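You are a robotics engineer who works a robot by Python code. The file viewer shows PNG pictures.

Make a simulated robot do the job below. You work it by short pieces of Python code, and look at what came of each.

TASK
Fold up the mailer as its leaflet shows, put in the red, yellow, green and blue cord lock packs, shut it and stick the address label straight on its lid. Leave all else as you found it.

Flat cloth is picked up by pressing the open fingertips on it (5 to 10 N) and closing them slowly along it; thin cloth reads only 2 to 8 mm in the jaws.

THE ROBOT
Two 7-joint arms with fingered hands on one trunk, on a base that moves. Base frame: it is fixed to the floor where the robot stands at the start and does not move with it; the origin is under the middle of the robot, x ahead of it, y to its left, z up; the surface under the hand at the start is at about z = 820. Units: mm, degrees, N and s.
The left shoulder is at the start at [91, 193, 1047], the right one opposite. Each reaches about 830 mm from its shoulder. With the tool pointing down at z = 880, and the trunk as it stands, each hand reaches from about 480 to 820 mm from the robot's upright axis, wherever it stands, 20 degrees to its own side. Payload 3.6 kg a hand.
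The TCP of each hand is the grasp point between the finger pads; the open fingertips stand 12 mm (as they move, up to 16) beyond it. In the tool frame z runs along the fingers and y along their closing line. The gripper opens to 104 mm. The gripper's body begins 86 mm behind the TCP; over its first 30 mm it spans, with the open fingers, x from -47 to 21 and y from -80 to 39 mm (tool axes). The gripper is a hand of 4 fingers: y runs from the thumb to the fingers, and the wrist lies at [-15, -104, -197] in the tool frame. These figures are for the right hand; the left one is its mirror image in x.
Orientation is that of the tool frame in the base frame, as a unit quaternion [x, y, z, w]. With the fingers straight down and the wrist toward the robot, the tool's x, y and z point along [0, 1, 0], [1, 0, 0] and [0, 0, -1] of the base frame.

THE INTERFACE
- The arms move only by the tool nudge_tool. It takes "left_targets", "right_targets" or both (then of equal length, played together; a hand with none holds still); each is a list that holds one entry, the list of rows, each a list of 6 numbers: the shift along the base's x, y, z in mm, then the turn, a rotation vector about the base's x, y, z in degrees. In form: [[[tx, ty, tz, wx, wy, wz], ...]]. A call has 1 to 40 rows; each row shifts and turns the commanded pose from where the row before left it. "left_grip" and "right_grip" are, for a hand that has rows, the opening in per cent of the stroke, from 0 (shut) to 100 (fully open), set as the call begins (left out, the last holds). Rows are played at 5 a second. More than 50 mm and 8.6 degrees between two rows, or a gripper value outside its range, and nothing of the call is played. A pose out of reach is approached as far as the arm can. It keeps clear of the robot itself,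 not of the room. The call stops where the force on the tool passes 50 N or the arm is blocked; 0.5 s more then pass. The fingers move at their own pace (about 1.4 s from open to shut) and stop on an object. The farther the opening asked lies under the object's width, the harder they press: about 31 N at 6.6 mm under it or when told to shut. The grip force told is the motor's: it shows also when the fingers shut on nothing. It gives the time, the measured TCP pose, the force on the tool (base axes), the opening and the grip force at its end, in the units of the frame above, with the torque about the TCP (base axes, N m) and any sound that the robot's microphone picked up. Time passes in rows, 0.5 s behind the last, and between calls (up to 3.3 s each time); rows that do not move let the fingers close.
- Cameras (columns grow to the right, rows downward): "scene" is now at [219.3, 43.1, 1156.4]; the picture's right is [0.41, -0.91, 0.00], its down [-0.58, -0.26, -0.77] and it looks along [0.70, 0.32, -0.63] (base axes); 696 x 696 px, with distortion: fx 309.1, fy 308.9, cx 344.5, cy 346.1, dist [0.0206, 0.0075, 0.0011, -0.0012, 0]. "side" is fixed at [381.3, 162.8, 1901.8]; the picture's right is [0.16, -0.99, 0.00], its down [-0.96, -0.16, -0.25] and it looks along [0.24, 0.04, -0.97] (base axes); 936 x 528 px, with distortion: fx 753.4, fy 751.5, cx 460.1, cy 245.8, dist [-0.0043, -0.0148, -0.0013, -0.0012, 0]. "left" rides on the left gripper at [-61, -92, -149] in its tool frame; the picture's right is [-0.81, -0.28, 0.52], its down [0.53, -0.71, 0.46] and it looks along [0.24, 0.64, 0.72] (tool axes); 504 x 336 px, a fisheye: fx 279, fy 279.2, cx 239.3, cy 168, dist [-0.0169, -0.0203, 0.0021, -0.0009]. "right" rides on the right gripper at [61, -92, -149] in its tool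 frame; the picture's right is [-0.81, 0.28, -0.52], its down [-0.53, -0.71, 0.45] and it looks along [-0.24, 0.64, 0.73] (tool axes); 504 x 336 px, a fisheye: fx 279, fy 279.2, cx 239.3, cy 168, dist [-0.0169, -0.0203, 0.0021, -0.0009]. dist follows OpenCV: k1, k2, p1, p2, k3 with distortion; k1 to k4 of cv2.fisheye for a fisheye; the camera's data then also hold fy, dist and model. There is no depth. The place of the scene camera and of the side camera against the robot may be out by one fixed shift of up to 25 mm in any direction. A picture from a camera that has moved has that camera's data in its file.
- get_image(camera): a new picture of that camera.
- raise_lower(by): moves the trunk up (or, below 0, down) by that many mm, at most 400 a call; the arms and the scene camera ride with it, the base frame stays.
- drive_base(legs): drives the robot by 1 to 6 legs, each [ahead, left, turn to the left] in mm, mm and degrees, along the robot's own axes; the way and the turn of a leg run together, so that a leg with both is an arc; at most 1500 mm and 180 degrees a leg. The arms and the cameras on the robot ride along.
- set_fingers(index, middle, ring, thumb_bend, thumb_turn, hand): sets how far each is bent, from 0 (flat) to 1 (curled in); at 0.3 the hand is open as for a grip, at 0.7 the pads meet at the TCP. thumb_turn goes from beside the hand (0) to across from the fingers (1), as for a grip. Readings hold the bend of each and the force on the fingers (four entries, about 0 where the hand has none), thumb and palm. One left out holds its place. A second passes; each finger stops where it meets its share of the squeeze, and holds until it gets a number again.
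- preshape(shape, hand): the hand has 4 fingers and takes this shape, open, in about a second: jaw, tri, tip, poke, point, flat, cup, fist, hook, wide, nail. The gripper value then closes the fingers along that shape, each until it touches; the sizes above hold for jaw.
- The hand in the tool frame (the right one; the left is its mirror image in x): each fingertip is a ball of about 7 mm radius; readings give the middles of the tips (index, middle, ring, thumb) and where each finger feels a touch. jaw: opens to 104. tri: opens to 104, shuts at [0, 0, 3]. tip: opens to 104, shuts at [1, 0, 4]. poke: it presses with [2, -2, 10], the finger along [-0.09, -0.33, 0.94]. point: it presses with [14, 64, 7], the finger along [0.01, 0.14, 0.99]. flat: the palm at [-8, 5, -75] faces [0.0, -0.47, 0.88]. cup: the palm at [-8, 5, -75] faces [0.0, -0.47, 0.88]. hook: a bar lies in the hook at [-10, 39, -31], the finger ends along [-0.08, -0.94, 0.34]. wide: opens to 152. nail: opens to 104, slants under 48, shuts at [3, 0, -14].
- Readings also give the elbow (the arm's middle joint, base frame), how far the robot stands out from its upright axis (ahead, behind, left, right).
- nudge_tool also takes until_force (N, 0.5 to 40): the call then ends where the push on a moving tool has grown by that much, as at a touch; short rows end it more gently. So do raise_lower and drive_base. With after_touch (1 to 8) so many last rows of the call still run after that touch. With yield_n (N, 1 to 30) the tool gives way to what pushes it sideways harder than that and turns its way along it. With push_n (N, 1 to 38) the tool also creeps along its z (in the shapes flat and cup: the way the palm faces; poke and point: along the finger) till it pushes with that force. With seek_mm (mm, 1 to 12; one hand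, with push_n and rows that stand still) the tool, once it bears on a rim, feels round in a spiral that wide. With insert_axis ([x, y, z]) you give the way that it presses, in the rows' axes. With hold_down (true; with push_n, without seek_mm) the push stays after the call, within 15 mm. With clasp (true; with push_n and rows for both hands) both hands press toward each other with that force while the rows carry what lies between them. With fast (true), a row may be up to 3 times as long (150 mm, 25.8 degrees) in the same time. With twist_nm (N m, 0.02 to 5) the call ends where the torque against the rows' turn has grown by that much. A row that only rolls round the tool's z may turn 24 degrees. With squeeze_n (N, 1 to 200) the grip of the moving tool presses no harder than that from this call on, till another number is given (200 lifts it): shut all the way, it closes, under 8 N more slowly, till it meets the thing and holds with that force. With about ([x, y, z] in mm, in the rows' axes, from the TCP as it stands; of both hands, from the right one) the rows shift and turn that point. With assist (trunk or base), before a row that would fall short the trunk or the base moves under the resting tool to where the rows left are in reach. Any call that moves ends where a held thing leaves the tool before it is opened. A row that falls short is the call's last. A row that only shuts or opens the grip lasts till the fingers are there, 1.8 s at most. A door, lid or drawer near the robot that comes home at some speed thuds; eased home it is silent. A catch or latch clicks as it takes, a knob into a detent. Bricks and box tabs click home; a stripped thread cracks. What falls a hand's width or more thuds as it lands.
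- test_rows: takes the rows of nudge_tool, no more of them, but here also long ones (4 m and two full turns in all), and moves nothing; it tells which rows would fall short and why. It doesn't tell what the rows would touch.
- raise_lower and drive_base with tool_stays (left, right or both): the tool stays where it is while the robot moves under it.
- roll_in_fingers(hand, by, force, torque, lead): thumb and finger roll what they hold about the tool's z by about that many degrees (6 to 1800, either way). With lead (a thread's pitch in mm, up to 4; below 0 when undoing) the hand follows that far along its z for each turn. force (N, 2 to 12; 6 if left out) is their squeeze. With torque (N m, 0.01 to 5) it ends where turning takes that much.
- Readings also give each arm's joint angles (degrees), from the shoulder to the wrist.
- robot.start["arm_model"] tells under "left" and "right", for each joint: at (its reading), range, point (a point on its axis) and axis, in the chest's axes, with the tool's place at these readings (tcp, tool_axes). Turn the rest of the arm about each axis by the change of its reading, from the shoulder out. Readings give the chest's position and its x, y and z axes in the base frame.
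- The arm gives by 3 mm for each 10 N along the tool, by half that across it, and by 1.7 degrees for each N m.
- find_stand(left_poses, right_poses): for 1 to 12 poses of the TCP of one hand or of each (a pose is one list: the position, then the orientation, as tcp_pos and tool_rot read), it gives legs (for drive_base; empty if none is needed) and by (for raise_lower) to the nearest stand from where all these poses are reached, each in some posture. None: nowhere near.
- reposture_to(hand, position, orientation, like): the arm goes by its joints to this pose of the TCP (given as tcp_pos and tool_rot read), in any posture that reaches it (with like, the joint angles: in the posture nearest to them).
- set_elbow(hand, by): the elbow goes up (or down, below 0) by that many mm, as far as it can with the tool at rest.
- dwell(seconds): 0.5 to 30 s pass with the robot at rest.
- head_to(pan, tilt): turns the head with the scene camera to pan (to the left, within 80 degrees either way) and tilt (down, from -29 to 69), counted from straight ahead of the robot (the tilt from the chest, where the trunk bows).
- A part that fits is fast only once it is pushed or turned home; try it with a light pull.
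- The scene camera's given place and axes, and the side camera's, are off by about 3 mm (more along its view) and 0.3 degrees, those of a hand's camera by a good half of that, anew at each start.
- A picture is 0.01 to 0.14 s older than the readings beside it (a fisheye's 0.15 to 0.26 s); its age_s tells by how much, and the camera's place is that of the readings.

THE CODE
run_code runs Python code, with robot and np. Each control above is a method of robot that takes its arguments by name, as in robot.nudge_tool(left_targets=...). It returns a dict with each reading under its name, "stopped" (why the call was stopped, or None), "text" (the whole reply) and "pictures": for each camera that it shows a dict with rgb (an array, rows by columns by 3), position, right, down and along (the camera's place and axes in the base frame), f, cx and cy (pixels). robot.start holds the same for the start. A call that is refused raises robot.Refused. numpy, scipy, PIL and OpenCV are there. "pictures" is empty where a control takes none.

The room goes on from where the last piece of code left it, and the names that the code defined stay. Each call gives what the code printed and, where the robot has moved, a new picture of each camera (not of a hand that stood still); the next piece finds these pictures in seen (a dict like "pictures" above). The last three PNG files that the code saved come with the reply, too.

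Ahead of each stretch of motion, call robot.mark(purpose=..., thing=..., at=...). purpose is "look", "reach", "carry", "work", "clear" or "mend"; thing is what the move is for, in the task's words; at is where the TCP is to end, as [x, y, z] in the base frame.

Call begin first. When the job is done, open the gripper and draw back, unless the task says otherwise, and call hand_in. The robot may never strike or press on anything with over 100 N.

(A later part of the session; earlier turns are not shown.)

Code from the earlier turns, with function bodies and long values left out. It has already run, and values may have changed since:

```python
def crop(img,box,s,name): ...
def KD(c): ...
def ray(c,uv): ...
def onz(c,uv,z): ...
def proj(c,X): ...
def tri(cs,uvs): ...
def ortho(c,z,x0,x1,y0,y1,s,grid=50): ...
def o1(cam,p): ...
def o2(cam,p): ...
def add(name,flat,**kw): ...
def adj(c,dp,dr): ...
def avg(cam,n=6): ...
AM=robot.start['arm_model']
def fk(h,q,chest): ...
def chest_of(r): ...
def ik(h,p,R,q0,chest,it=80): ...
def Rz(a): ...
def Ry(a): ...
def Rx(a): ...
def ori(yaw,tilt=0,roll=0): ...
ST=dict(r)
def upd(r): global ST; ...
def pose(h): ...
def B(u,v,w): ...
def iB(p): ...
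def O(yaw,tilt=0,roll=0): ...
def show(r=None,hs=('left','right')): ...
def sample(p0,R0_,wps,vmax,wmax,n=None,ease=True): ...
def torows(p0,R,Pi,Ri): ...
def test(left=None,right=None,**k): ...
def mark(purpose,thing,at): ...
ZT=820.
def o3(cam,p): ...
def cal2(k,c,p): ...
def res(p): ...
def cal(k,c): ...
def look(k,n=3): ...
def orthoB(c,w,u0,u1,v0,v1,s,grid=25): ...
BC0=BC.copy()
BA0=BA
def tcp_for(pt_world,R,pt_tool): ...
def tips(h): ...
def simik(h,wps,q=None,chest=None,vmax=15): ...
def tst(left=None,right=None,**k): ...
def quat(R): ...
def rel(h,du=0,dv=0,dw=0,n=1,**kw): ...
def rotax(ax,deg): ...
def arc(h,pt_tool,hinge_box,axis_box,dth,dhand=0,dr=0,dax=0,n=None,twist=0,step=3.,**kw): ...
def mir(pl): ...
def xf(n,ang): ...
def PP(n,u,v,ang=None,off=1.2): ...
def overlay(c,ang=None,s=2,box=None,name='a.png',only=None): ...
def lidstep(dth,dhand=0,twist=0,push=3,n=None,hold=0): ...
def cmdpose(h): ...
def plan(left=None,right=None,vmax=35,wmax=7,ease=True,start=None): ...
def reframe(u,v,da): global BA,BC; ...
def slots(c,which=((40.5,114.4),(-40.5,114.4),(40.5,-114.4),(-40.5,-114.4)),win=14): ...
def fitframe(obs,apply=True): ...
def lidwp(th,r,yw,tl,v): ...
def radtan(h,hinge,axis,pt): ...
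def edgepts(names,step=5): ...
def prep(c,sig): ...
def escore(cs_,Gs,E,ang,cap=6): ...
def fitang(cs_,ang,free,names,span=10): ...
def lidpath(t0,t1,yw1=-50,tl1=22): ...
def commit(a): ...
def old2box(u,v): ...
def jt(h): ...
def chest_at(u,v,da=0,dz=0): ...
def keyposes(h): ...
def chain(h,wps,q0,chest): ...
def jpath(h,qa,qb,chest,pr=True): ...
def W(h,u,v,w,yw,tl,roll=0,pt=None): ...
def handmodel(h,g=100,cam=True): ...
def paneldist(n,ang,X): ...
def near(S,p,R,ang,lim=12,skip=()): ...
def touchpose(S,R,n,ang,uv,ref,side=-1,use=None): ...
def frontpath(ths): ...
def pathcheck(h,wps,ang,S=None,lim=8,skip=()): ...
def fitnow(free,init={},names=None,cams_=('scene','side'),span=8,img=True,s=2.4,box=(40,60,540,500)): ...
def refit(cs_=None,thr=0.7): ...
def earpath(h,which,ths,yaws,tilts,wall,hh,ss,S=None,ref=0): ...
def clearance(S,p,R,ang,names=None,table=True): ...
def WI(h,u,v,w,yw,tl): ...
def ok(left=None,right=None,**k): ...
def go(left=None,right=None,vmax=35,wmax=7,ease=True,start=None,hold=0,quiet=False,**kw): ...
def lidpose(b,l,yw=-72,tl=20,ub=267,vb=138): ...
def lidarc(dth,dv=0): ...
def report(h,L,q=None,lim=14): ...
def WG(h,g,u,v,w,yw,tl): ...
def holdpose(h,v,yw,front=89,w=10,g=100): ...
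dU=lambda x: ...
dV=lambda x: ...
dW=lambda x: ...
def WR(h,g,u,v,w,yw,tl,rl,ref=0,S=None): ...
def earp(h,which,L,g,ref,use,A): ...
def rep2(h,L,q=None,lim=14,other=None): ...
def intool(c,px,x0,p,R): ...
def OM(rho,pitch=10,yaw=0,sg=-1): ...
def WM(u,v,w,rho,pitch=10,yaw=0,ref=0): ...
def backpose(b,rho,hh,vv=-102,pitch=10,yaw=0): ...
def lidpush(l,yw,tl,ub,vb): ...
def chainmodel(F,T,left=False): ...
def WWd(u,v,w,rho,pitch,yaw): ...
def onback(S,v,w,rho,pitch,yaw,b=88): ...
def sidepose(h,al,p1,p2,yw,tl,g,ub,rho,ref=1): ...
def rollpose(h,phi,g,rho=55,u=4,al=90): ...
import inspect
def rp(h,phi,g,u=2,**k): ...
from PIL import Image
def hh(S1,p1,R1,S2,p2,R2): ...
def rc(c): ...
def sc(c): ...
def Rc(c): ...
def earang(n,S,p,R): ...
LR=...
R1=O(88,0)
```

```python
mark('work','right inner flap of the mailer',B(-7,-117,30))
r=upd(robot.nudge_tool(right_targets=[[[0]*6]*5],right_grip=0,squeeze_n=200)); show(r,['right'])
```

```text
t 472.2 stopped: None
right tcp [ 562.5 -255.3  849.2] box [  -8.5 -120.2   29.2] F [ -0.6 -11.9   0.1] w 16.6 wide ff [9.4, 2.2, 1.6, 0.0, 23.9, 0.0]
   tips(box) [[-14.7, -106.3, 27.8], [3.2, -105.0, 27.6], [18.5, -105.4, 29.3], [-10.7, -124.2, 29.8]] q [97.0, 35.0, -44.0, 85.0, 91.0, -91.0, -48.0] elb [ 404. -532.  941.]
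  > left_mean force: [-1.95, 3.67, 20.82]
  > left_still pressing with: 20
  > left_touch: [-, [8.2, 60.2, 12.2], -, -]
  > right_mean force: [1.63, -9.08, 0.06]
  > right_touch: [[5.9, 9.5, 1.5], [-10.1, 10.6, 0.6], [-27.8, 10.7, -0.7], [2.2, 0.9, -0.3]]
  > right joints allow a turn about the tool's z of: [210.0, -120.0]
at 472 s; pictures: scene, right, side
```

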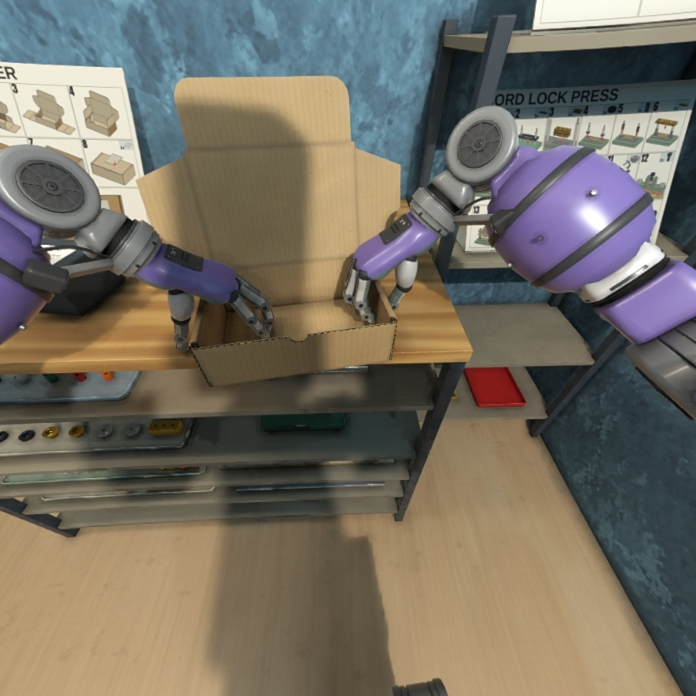

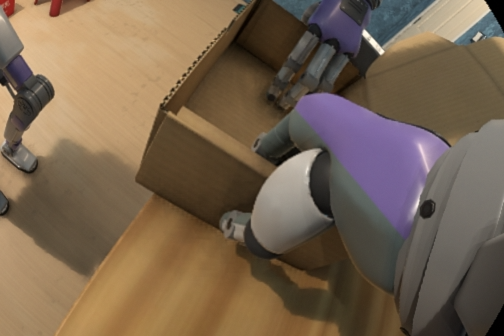

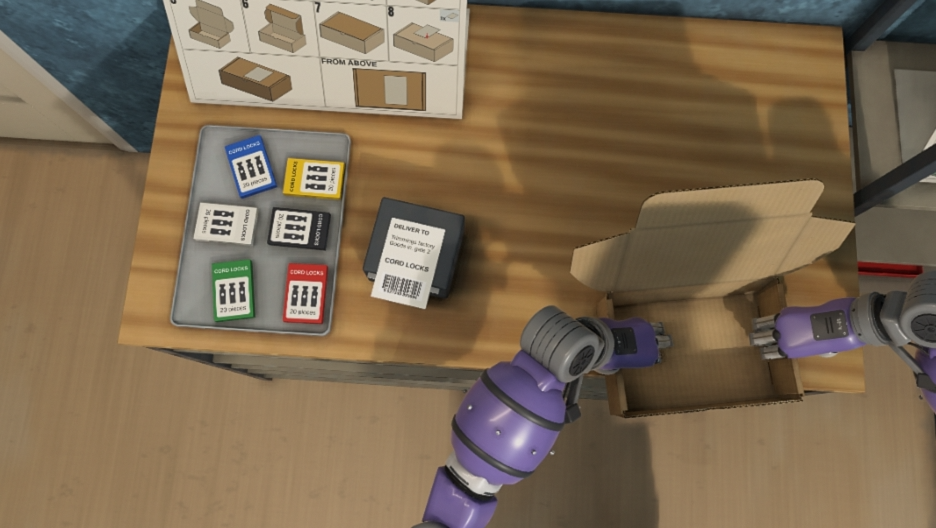

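```python
mark('work','right inner flap of the mailer',B(-8,-119,22))
r=rel('right',dv=-3,dw=-14,n=7,until_force=26)
Fz=r['right_contact_force'][2]
mark('clear','right inner flap of the mailer',B(-8,-119,28))
r=rel('right',dw=max(6,Fz*0.5),n=3,right_grip=22)
r=upd(robot.dwell(seconds=2)); show(r)
cs=fitnow(['du','dv','yaw','oR','front','back'],cams_=('scene','side','right'),span=4)
```

```text
t 474.1 stopped: None
right tcp [ 563.6 -256.2  847.2] box [  -7.7 -121.3   27.2] F [-2.7 -8.8 20.3] w 17.7 wide ff [13.3, 3.9, 2.6, 0.0, 29.2, 0.1]
   tips(box) [[-12.3, -105.6, 24.9], [4.0, -106.1, 25.9], [19.8, -104.7, 27.4], [-8.7, -124.5, 27.2]] q [97.0, 36.0, -44.0, 85.0, 92.0, -90.0, -49.0] elb [ 402. -536.  941.]
  > left_still pressing with: 20
  > left_touch: [-, [8.1, 61.7, 10.3], -, -]
  > right_touch: [[5.3, 11.6, 2.3], [-11.3, 11.3, 1.3], [-27.6, 10.7, 0.1], [1.6, 0.2, -0.7]]
  > right joints allow a turn about the tool's z of: [210.0, -120.0]
t 475.2 stopped: None
right tcp [ 563.3 -252.7  847.8] box [  -7.1 -117.9   27.8] F [ 0.4 -0.2 -0.1] w 34.6 wide ff [0.1, 0.0, 0.0, 0.1, 0.1, 0.1]
   tips(box) [[-11.7, -93.3, 24.7], [4.5, -93.2, 24.3], [20.1, -94.6, 27.8], [-7.2, -140.7, 24.5]] q [97.0, 35.0, -44.0, 85.0, 92.0, -90.0, -49.0] elb [ 402. -535.  943.]
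  > left_still pressing with: 20
  > left_touch: [-, [8.6, 62.5, 10.6], -, -]
  > right joints allow a turn about the tool's z of: [210.0, -120.0]
t 477.2 stopped: None
left tcp [513.5 -32.2 832.3] box [  1.4 108.   12.3] F [-1.9  6.3 20.5] w 102.6 jaw ff [0.0, 20.4, 0.0, 0.0, 0.1, 0.1]
   tips(box) [[-2.0, 50.4, 10.2], [15.3, 49.7, 9.1], [31.6, 49.1, 12.8], [-1.0, 167.0, 10.5]] q [100.0, 37.0, -53.0, 85.0, 94.0, -81.0, -46.0] elb [232. 165. 952.]
right tcp [ 563.1 -252.7  847.7] box [  -7.3 -117.8   27.7] F [-0.8 -0.4 -0.5] w 32.8 wide ff [0.1, 0.0, 0.1, 0.0, 0.0, 0.0]
   tips(box) [[-12.6, -93.2, 23.7], [3.9, -95.5, 23.8], [20.0, -94.5, 27.7], [-8.9, -142.6, 24.9]] q [97.0, 35.0, -44.0, 85.0, 92.0, -90.0, -49.0] elb [ 402. -535.  943.]
  > left_mean force: [-2.65, 6.08, 20.55]
  > left_still pressing with: 20
  > left_touch: [-, [7.7, 61.3, 11.0], -, -]
  > right_mean force: [0.0, -0.2, -0.04]
{'du': -1.9, 'dv': 3.1, 'yaw': -0.2, 'oR': 92.7, 'front': 86.2, 'back': 82.1} 1.582
at 477 s; pictures: scene, right, side, a.png, b.png, c.png
```

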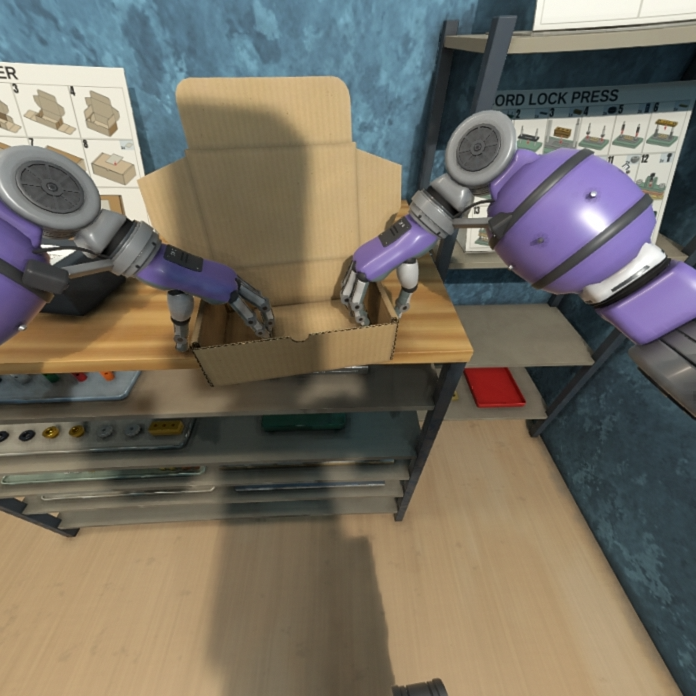

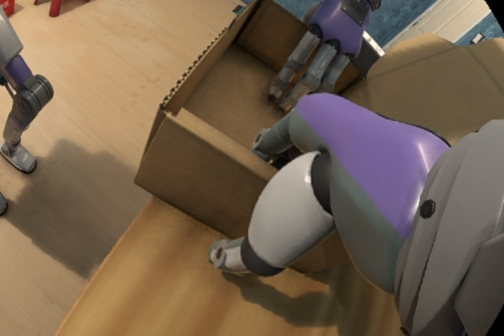

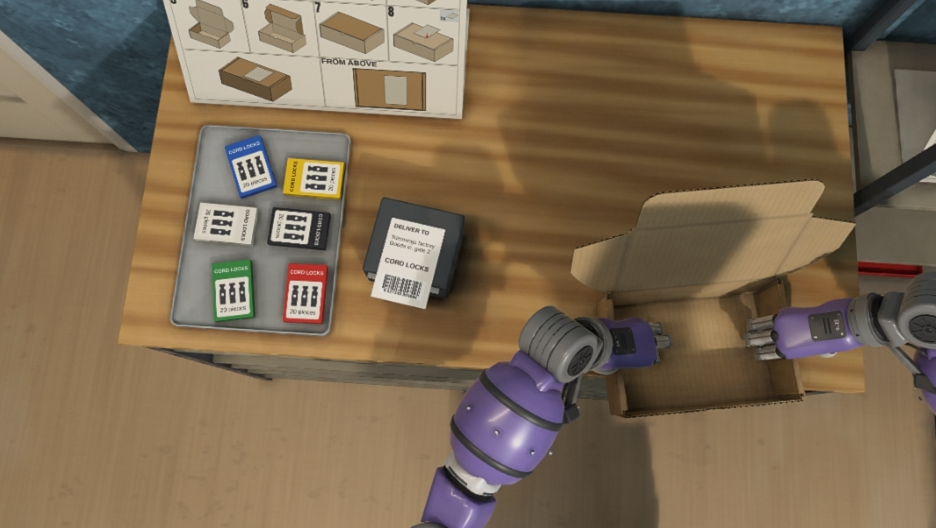

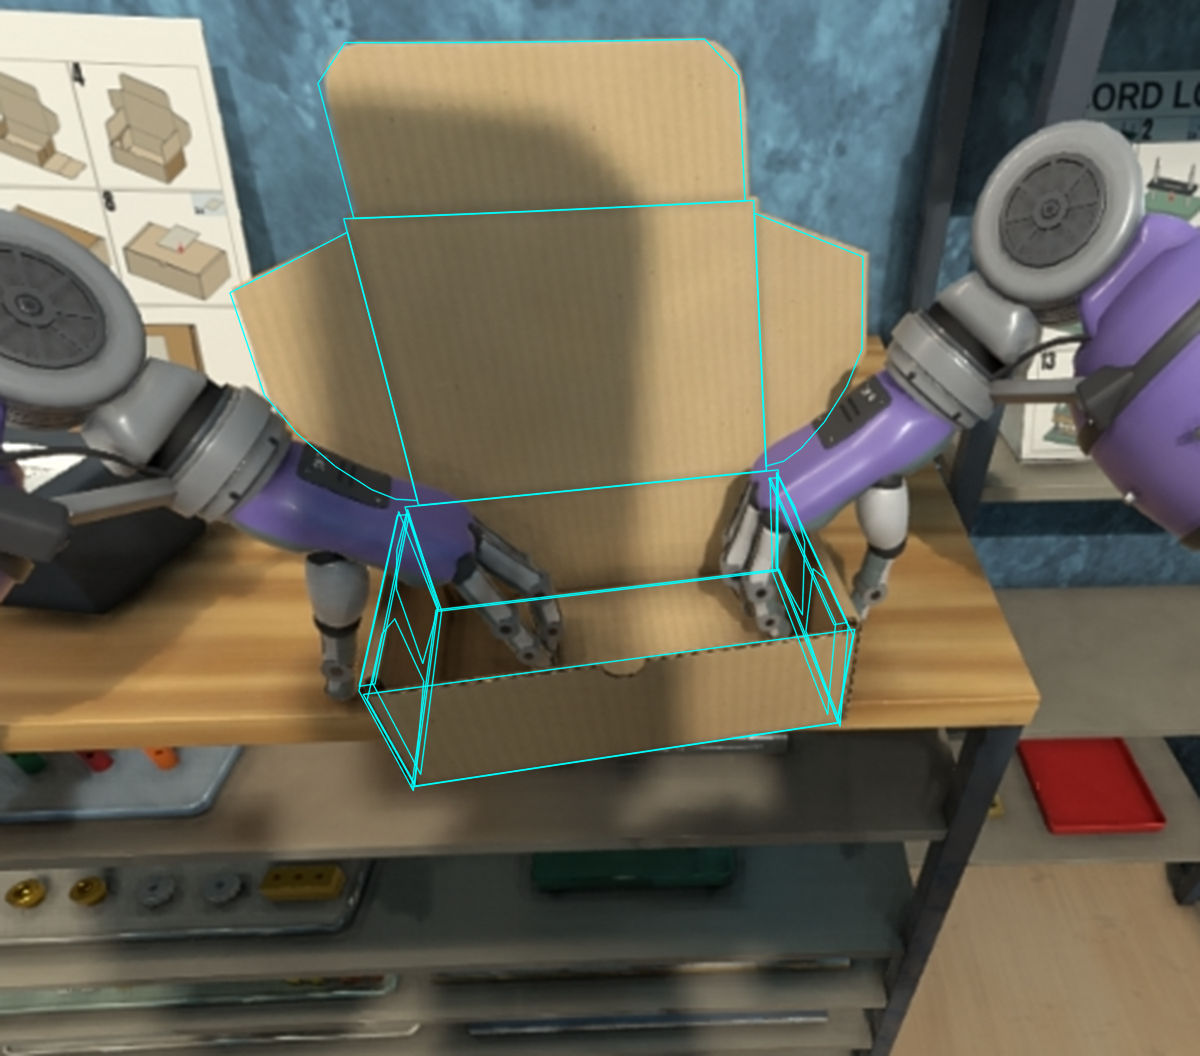

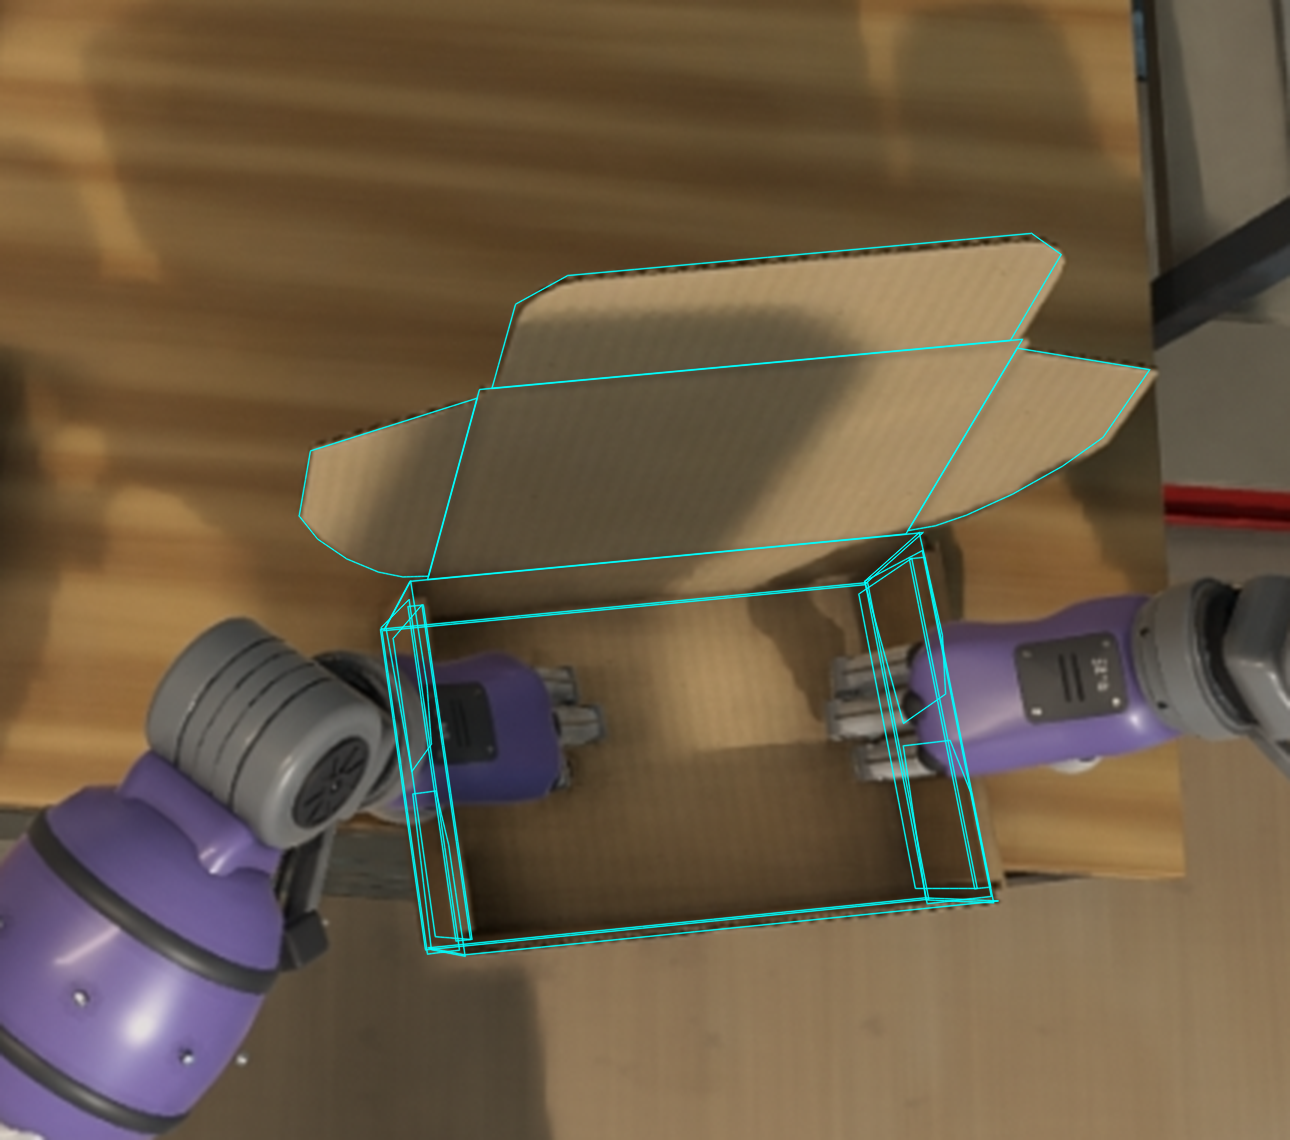

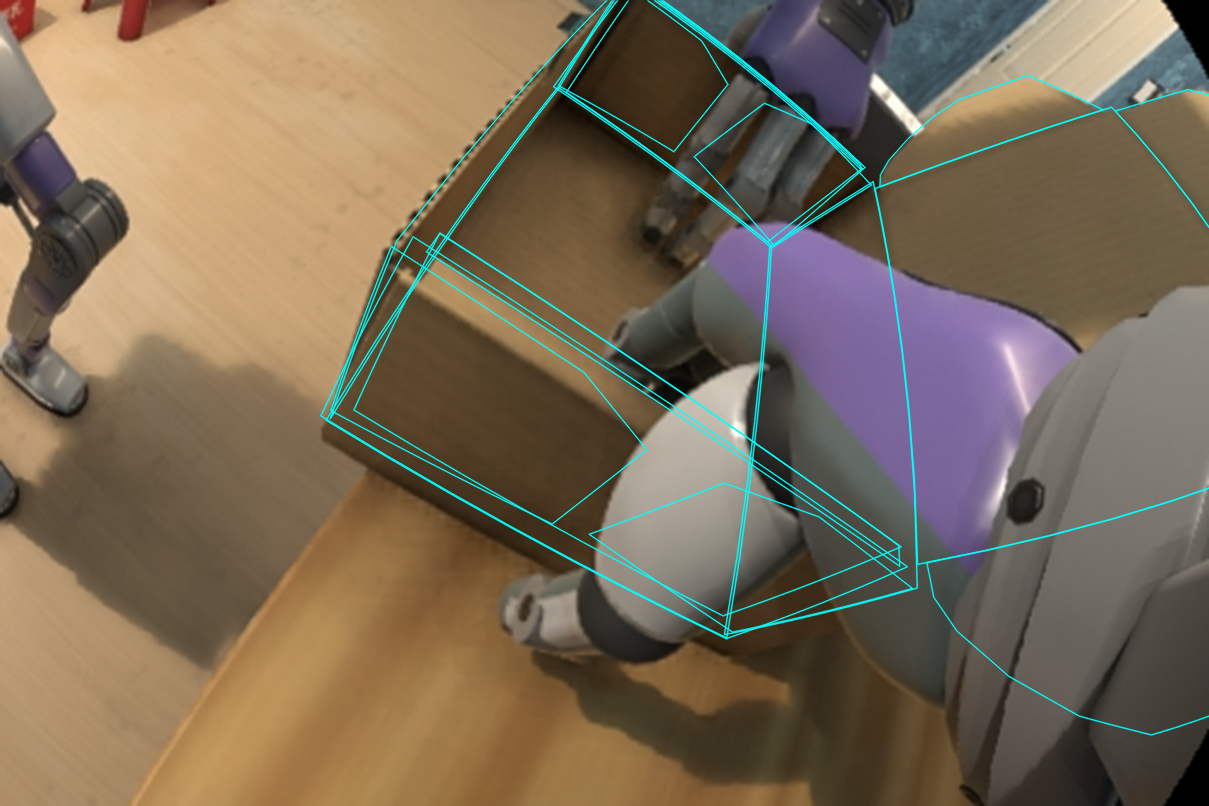

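```python
reframe(1.3,-1.8,0.2); commit({'oR':89,'sR':90,'iR':90,'front':84.6,'back':83.2})
def zoom(c,box,s,fn,gam=0.6,gain=330,off=40):
    a=c['rgb'][box[1]:box[3],box[0]:box[2]].astype(float); a=np.clip((a/255)**gam*gain-off,0,255).astype(np.uint8)
    Image.fromarray(a).resize((int((box[2]-box[0])*s),int((box[3]-box[1])*s)),Image.BICUBIC).save(fn)
zoom(look('side',8),(720,265,830,415),9,'a.png')
zoom(look('left',6),(150,0,380,170),6,'b.png')
zoom(look('scene',6),(330,250,420,370),11,'c.png')
```

```text
at 477 s; pictures: a.png, b.png, c.png
```

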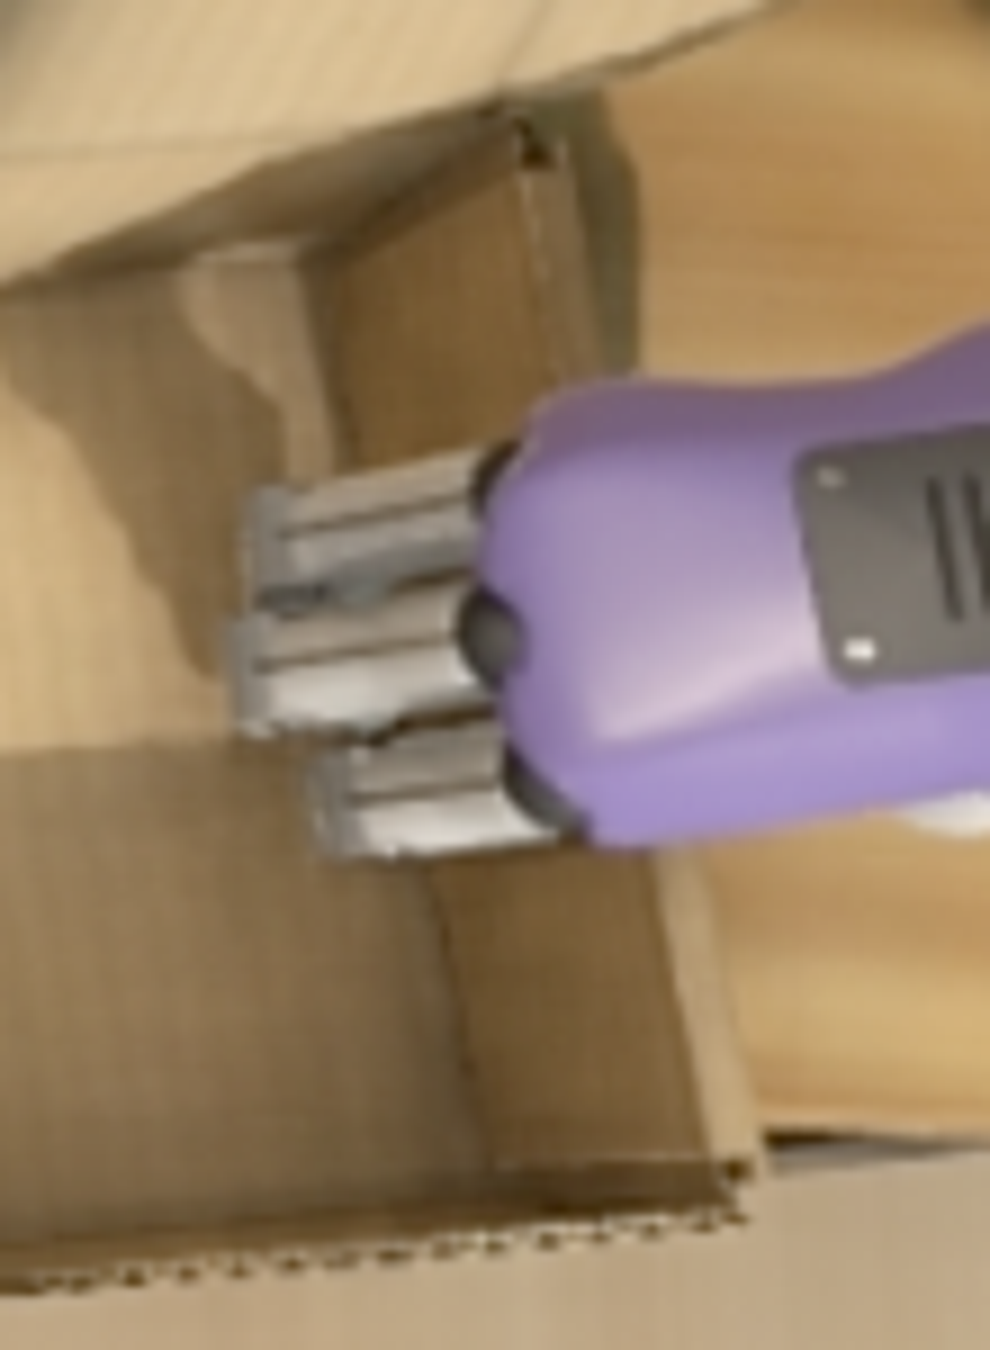

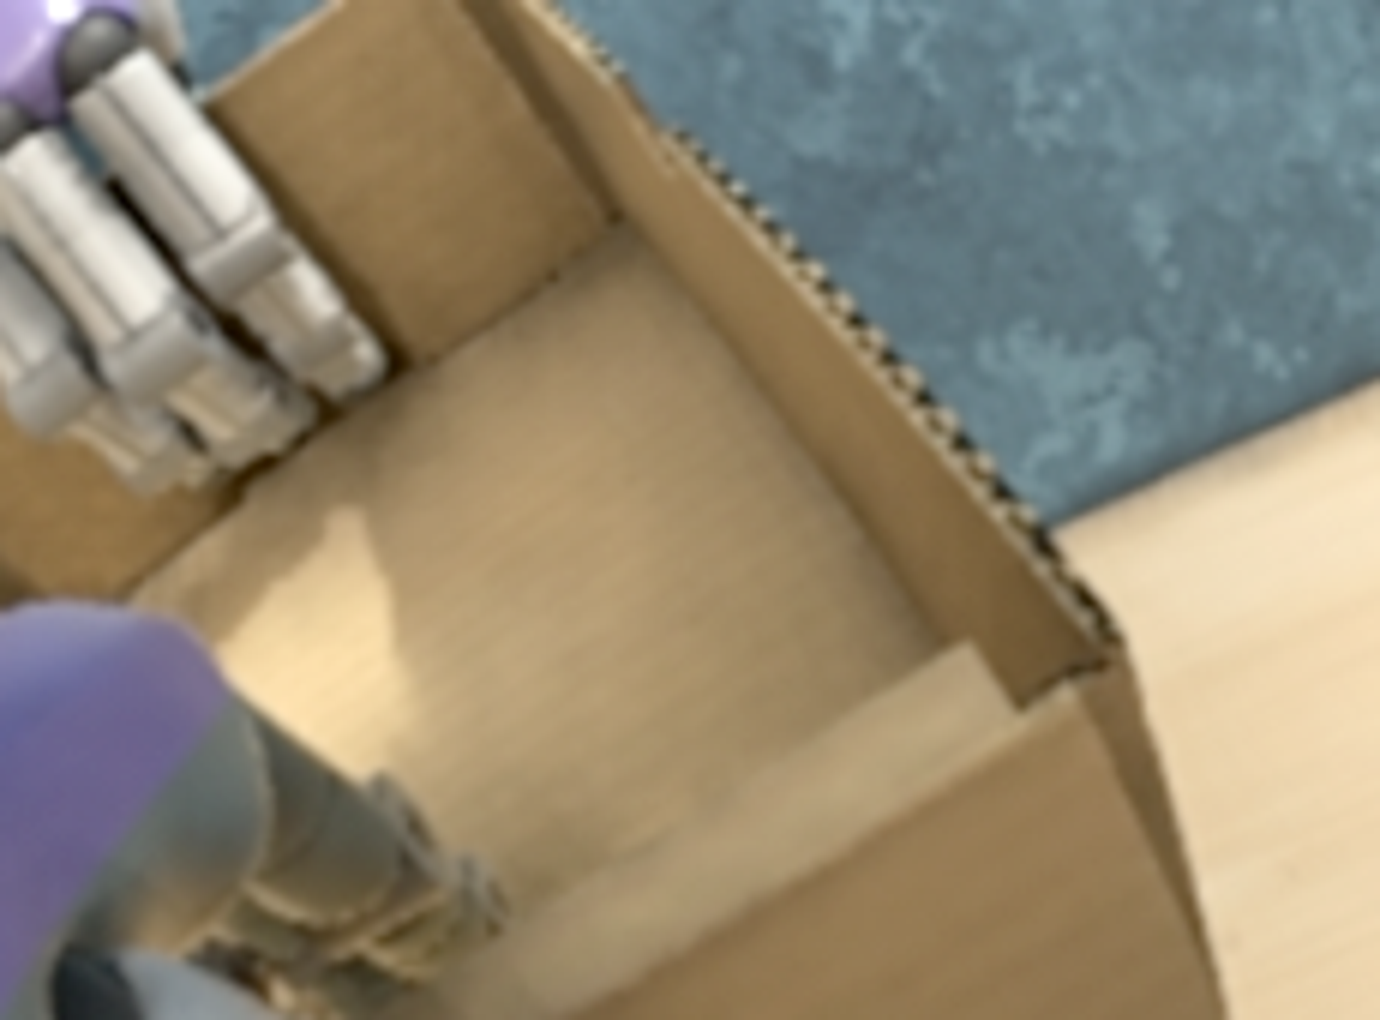

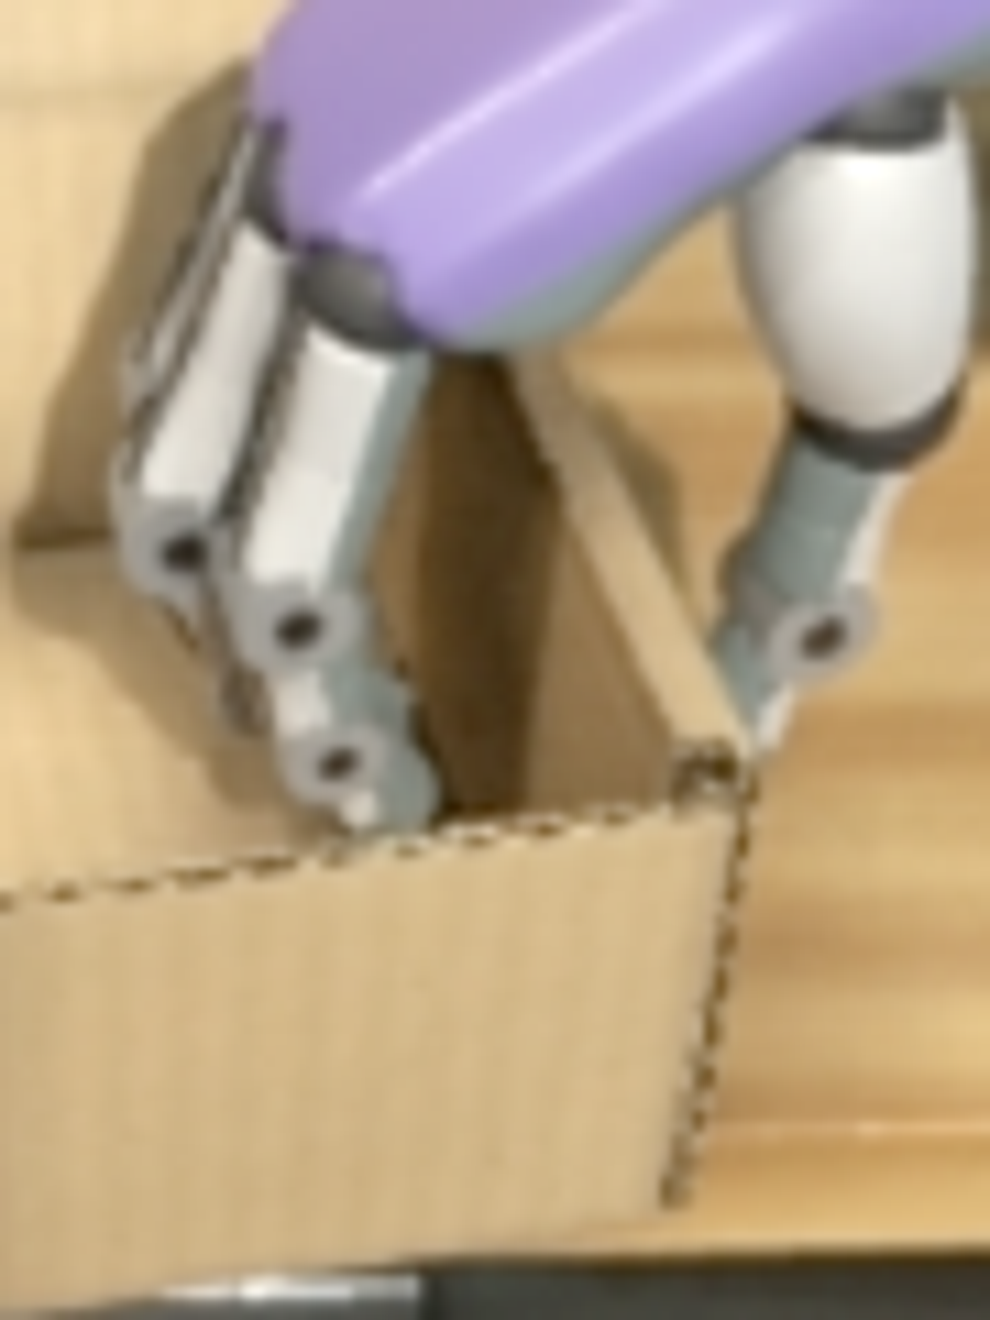

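```python
cl=look('left',6); cr=look('right',6)
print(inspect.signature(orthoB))
ims=[]
for c,sg in((cl,1),(cr,-1)):
    im=orthoB(c,79,-90,-20,*(sorted([sg*95,sg*140])),14,0)
    a=np.clip((im/255.)**0.6*330-40,0,255).astype(np.uint8); ims.append(a); print(iB(c['position']))
Image.fromarray(np.concatenate(ims,1)).save('a.png')
for c,sg in((cl,1),(cr,-1)):
    im=orthoB(c,79,-68,-55,*(sorted([sg*100,sg*130])),4,0).astype(float).mean(2).mean(0)
    g=np.gradient(im); vs=max(sg*100,sg*130)-np.arange(len(im))/4
    print(sg,[(round(vs[i],1),round(g[i],1)) for i in np.argsort(-abs(g))[:14]])
```

```text
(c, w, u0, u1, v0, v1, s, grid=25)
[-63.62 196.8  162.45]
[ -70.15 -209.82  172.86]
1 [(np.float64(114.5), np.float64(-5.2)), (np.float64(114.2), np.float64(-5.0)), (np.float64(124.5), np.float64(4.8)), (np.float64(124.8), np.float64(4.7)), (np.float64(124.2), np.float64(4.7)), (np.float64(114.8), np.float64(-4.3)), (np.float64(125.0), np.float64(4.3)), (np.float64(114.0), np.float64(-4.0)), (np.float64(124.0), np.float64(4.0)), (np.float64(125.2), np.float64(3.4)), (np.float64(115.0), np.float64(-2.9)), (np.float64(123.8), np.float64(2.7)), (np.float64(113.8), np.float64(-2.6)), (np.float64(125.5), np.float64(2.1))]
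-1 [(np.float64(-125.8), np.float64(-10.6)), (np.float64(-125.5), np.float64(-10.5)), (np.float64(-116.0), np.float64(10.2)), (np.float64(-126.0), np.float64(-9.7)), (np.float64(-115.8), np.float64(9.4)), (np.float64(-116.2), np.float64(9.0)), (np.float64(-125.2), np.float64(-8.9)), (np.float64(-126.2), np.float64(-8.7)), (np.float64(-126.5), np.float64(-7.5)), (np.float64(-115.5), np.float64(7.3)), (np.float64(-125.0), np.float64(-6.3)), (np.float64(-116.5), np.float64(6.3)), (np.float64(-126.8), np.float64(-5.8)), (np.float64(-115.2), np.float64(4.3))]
at 477 s; pictures: a.png
```

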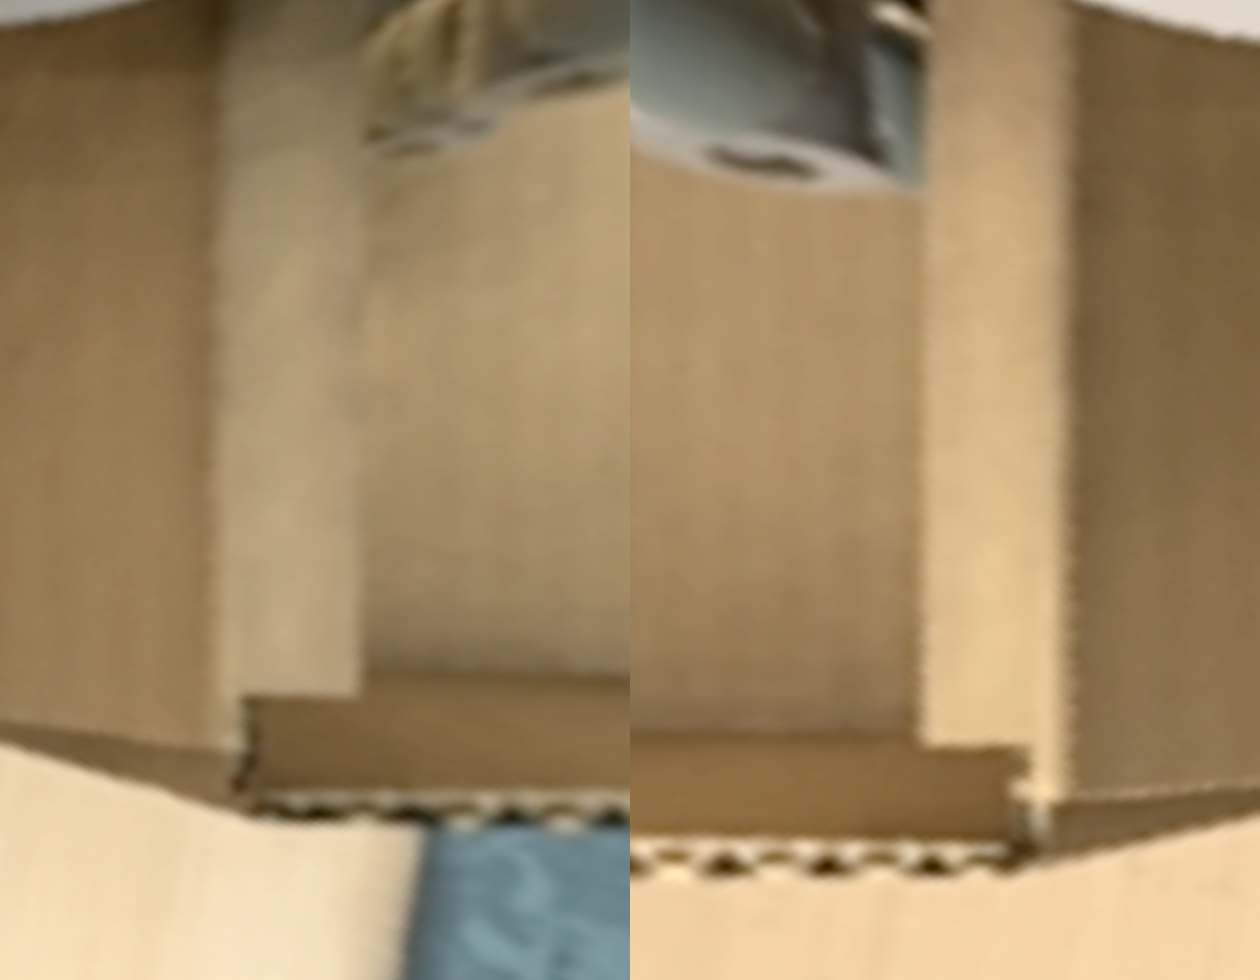

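```python
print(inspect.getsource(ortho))
cside=look('side',8)
im=ortho(cside,836.4,455,800,350,630,3.4)
print(type(im)); 
(Image.fromarray(im) if isinstance(im,np.ndarray) else im).save('a.png')
print(robot.start['stands out'],robot.start['left_tcp_pos'],robot.start['right_tcp_pos'],ST['robot x, y, heading'])
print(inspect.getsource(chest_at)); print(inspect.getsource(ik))
```

```text
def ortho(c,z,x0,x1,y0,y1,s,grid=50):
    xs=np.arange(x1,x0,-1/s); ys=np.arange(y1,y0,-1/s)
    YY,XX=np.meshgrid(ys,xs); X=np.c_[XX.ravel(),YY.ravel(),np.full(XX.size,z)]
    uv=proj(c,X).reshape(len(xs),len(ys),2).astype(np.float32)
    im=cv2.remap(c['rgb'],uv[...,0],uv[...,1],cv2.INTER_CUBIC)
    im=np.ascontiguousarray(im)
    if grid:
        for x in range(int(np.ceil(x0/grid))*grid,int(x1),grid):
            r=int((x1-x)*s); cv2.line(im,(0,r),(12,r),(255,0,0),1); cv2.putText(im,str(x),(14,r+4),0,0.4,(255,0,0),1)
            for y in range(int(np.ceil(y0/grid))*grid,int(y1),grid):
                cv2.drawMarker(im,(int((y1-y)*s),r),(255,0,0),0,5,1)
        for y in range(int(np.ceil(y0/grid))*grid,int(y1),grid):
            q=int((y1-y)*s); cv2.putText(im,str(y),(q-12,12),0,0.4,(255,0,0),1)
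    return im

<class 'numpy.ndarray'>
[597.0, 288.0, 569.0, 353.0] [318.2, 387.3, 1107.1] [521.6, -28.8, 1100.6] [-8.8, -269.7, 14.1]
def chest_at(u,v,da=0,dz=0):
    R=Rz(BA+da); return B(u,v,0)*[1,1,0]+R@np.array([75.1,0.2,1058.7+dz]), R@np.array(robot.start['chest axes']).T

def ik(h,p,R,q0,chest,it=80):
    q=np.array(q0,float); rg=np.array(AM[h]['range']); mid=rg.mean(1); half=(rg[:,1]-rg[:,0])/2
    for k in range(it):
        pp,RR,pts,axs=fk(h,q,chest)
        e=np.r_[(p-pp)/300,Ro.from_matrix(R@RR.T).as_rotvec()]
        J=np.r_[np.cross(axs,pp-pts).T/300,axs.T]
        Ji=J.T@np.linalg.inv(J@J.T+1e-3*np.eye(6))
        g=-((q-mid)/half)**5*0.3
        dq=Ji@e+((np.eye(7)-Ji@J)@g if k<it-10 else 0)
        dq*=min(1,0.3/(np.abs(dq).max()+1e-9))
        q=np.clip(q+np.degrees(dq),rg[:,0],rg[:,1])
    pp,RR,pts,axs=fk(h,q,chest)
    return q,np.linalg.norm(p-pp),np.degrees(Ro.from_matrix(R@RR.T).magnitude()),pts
at 477 s; pictures: a.png
```

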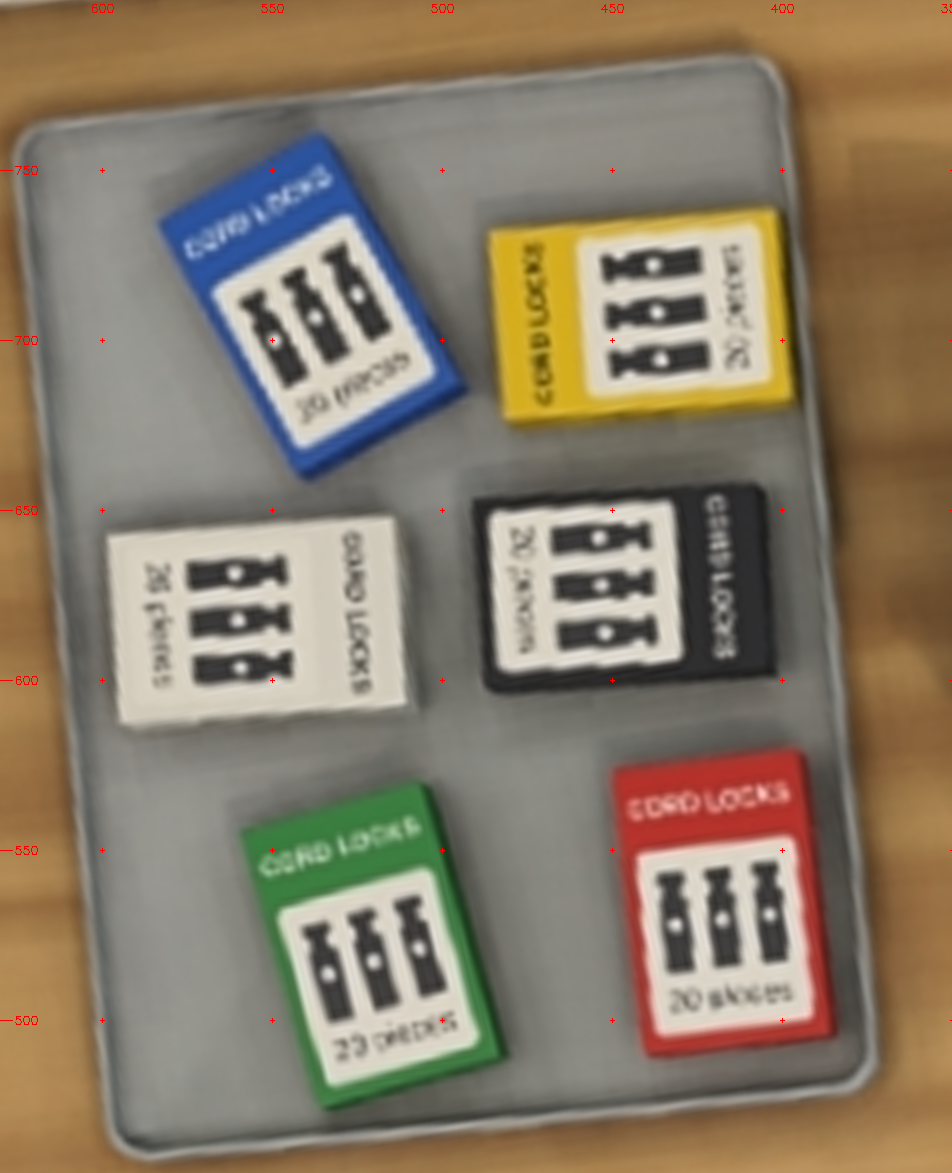

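```python
PK={'red':(535.1,418.0,5.9),'yellow':(707.8,441.6,94.5),'green':(523.2,521.3,15.5),'blue':(711.7,539.1,29.0)}
def B0(u,v,w): return np.r_[BC0,ZT]+Rz(BA0)@np.array([u,v,w],float)
def chestw(x,y,a,dz=0):
    R=Rz(a); return np.array([x,y,0])+R@np.array([75.1,0.2,1058.7+dz]), R@np.array(robot.start['chest axes']).T
RG=np.array(AM['left']['range'])
def marg(h,p,R,ch,q0):
    q,e,a,pts=ik(h,p,R,q0,ch,it=50); rg=np.array(AM[h]['range'])
    return (round(float(np.minimum(q-rg[:,0],rg[:,1]-q).min())) if e+3*a<2 else -round(e+3*a)),q,pts
q0=np.array([95,35,-45,85,95,-75,-30.])
for u0,v0 in [(-560,200),(-560,260),(-560,320),(-600,200),(-600,260),(-520,260),(-520,320)]:
  for da in (0,10):
    x,y,_=B0(u0,v0,0); ch=chestw(x,y,BA0+da); out=[]
    for n,(px,py,a) in PK.items():
        out.append(marg('left',np.array([px,py,835.]),ori(a-90,0),ch,q0)[0])
    for v,yw in [(48,-90),(-28,-90),(58,0),(-38,0)]:
        out.append(marg('left',B0(-40,v,14),ori(BA0+yw,0),ch,q0)[0])
    print(u0,v0,da,out)
```

```text
-560 200 0 [29, 47, 25, -20, 29, 16, 23, 4]
-560 200 10 [28, 46, 24, -42, 14, -26, 10, -129]
-560 260 0 [33, 43, 32, 26, 19, 2, 11, -127]
-560 260 10 [32, 43, 29, -12, 2, -246, -32, -275]
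-560 320 0 [34, 40, 36, 31, 6, -299, -18, -244]
-560 320 10 [35, 41, 33, 29, -183, -368, -189, -408]
-600 200 0 [27, 47, 23, -57, 25, 10, 22, 2]
-600 200 10 [26, 47, 22, -79, 7, -203, 8, -169]
-600 260 0 [31, 45, 28, -24, 13, -194, 10, -170]
-600 260 10 [30, 45, 27, -50, -111, -327, -70, -281]
-520 260 0 [30, 36, 38, 29, 22, 7, 11, -105]
-520 260 10 [34, 42, 30, 27, 7, -119, -14, -248]
-520 320 0 [24, 33, 32, 34, 11, -108, -5, -260]
-520 320 10 [31, 39, 35, 32, -74, -301, -164, -380]
at 477 s; pictures: none, as the robot has not moved
```

```python
pl,Rl=pose('left'); pr,Rr=pose('right')
print(iB(pr))
mark('reach','mailer (right side wall)',B(-7,-117,28))
r=go(left=[(pl+dW(50),Rl),(pl+dW(115)+dU(-15)+dV(8),Rl)],right=[(pr+dV(0.5),Rr),(B(iB(pr)[0],-117.5,28),Rr)],vmax=22,right_grip=0,squeeze_n=10)
```

```text
[  -6.62 -119.14   27.7 ]
t 479.8 stopped: None
left tcp [495.4 -26.9 941.5] box [-14.2 116.5 121.5] F [-0.2  1.   0.8] w 103.0 jaw ff [0.0, 0.0, 0.1, 0.1, 0.0, 0.1]
   tips(box) [[-17.9, 58.9, 119.2], [-0.5, 58.1, 118.0], [15.8, 57.4, 121.5], [-16.2, 175.4, 119.9]] q [110.0, 37.0, -48.0, 87.0, 100.0, -93.0, -38.0] elb [246. 168. 999.]
right tcp [ 561.7 -252.7  848. ] box [  -8.  -118.8   28. ] F [-1.   0.6  0.5] w 4.3 wide ff [6.6, 1.5, 1.3, 0.0, 9.2, 0.0]
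   tips(box) [[-14.2, -106.7, 23.5], [2.8, -106.6, 24.9], [20.6, -108.0, 27.7], [-8.1, -128.4, 25.0]] q [97.0, 36.0, -44.0, 86.0, 92.0, -90.0, -48.0] elb [ 402. -535.  943.]
  > right_touch: [[5.4, 6.0, 5.1], [-11.1, 5.8, 2.5], [-28.2, 6.0, 0.4], [-0.1, -2.5, 3.6]]
  > left joints allow a turn about the tool's z of: [110.0, -230.0]
  > right joints allow a turn about the tool's z of: [210.0, -120.0]
at 480 s; pictures: scene, right, left, side
```

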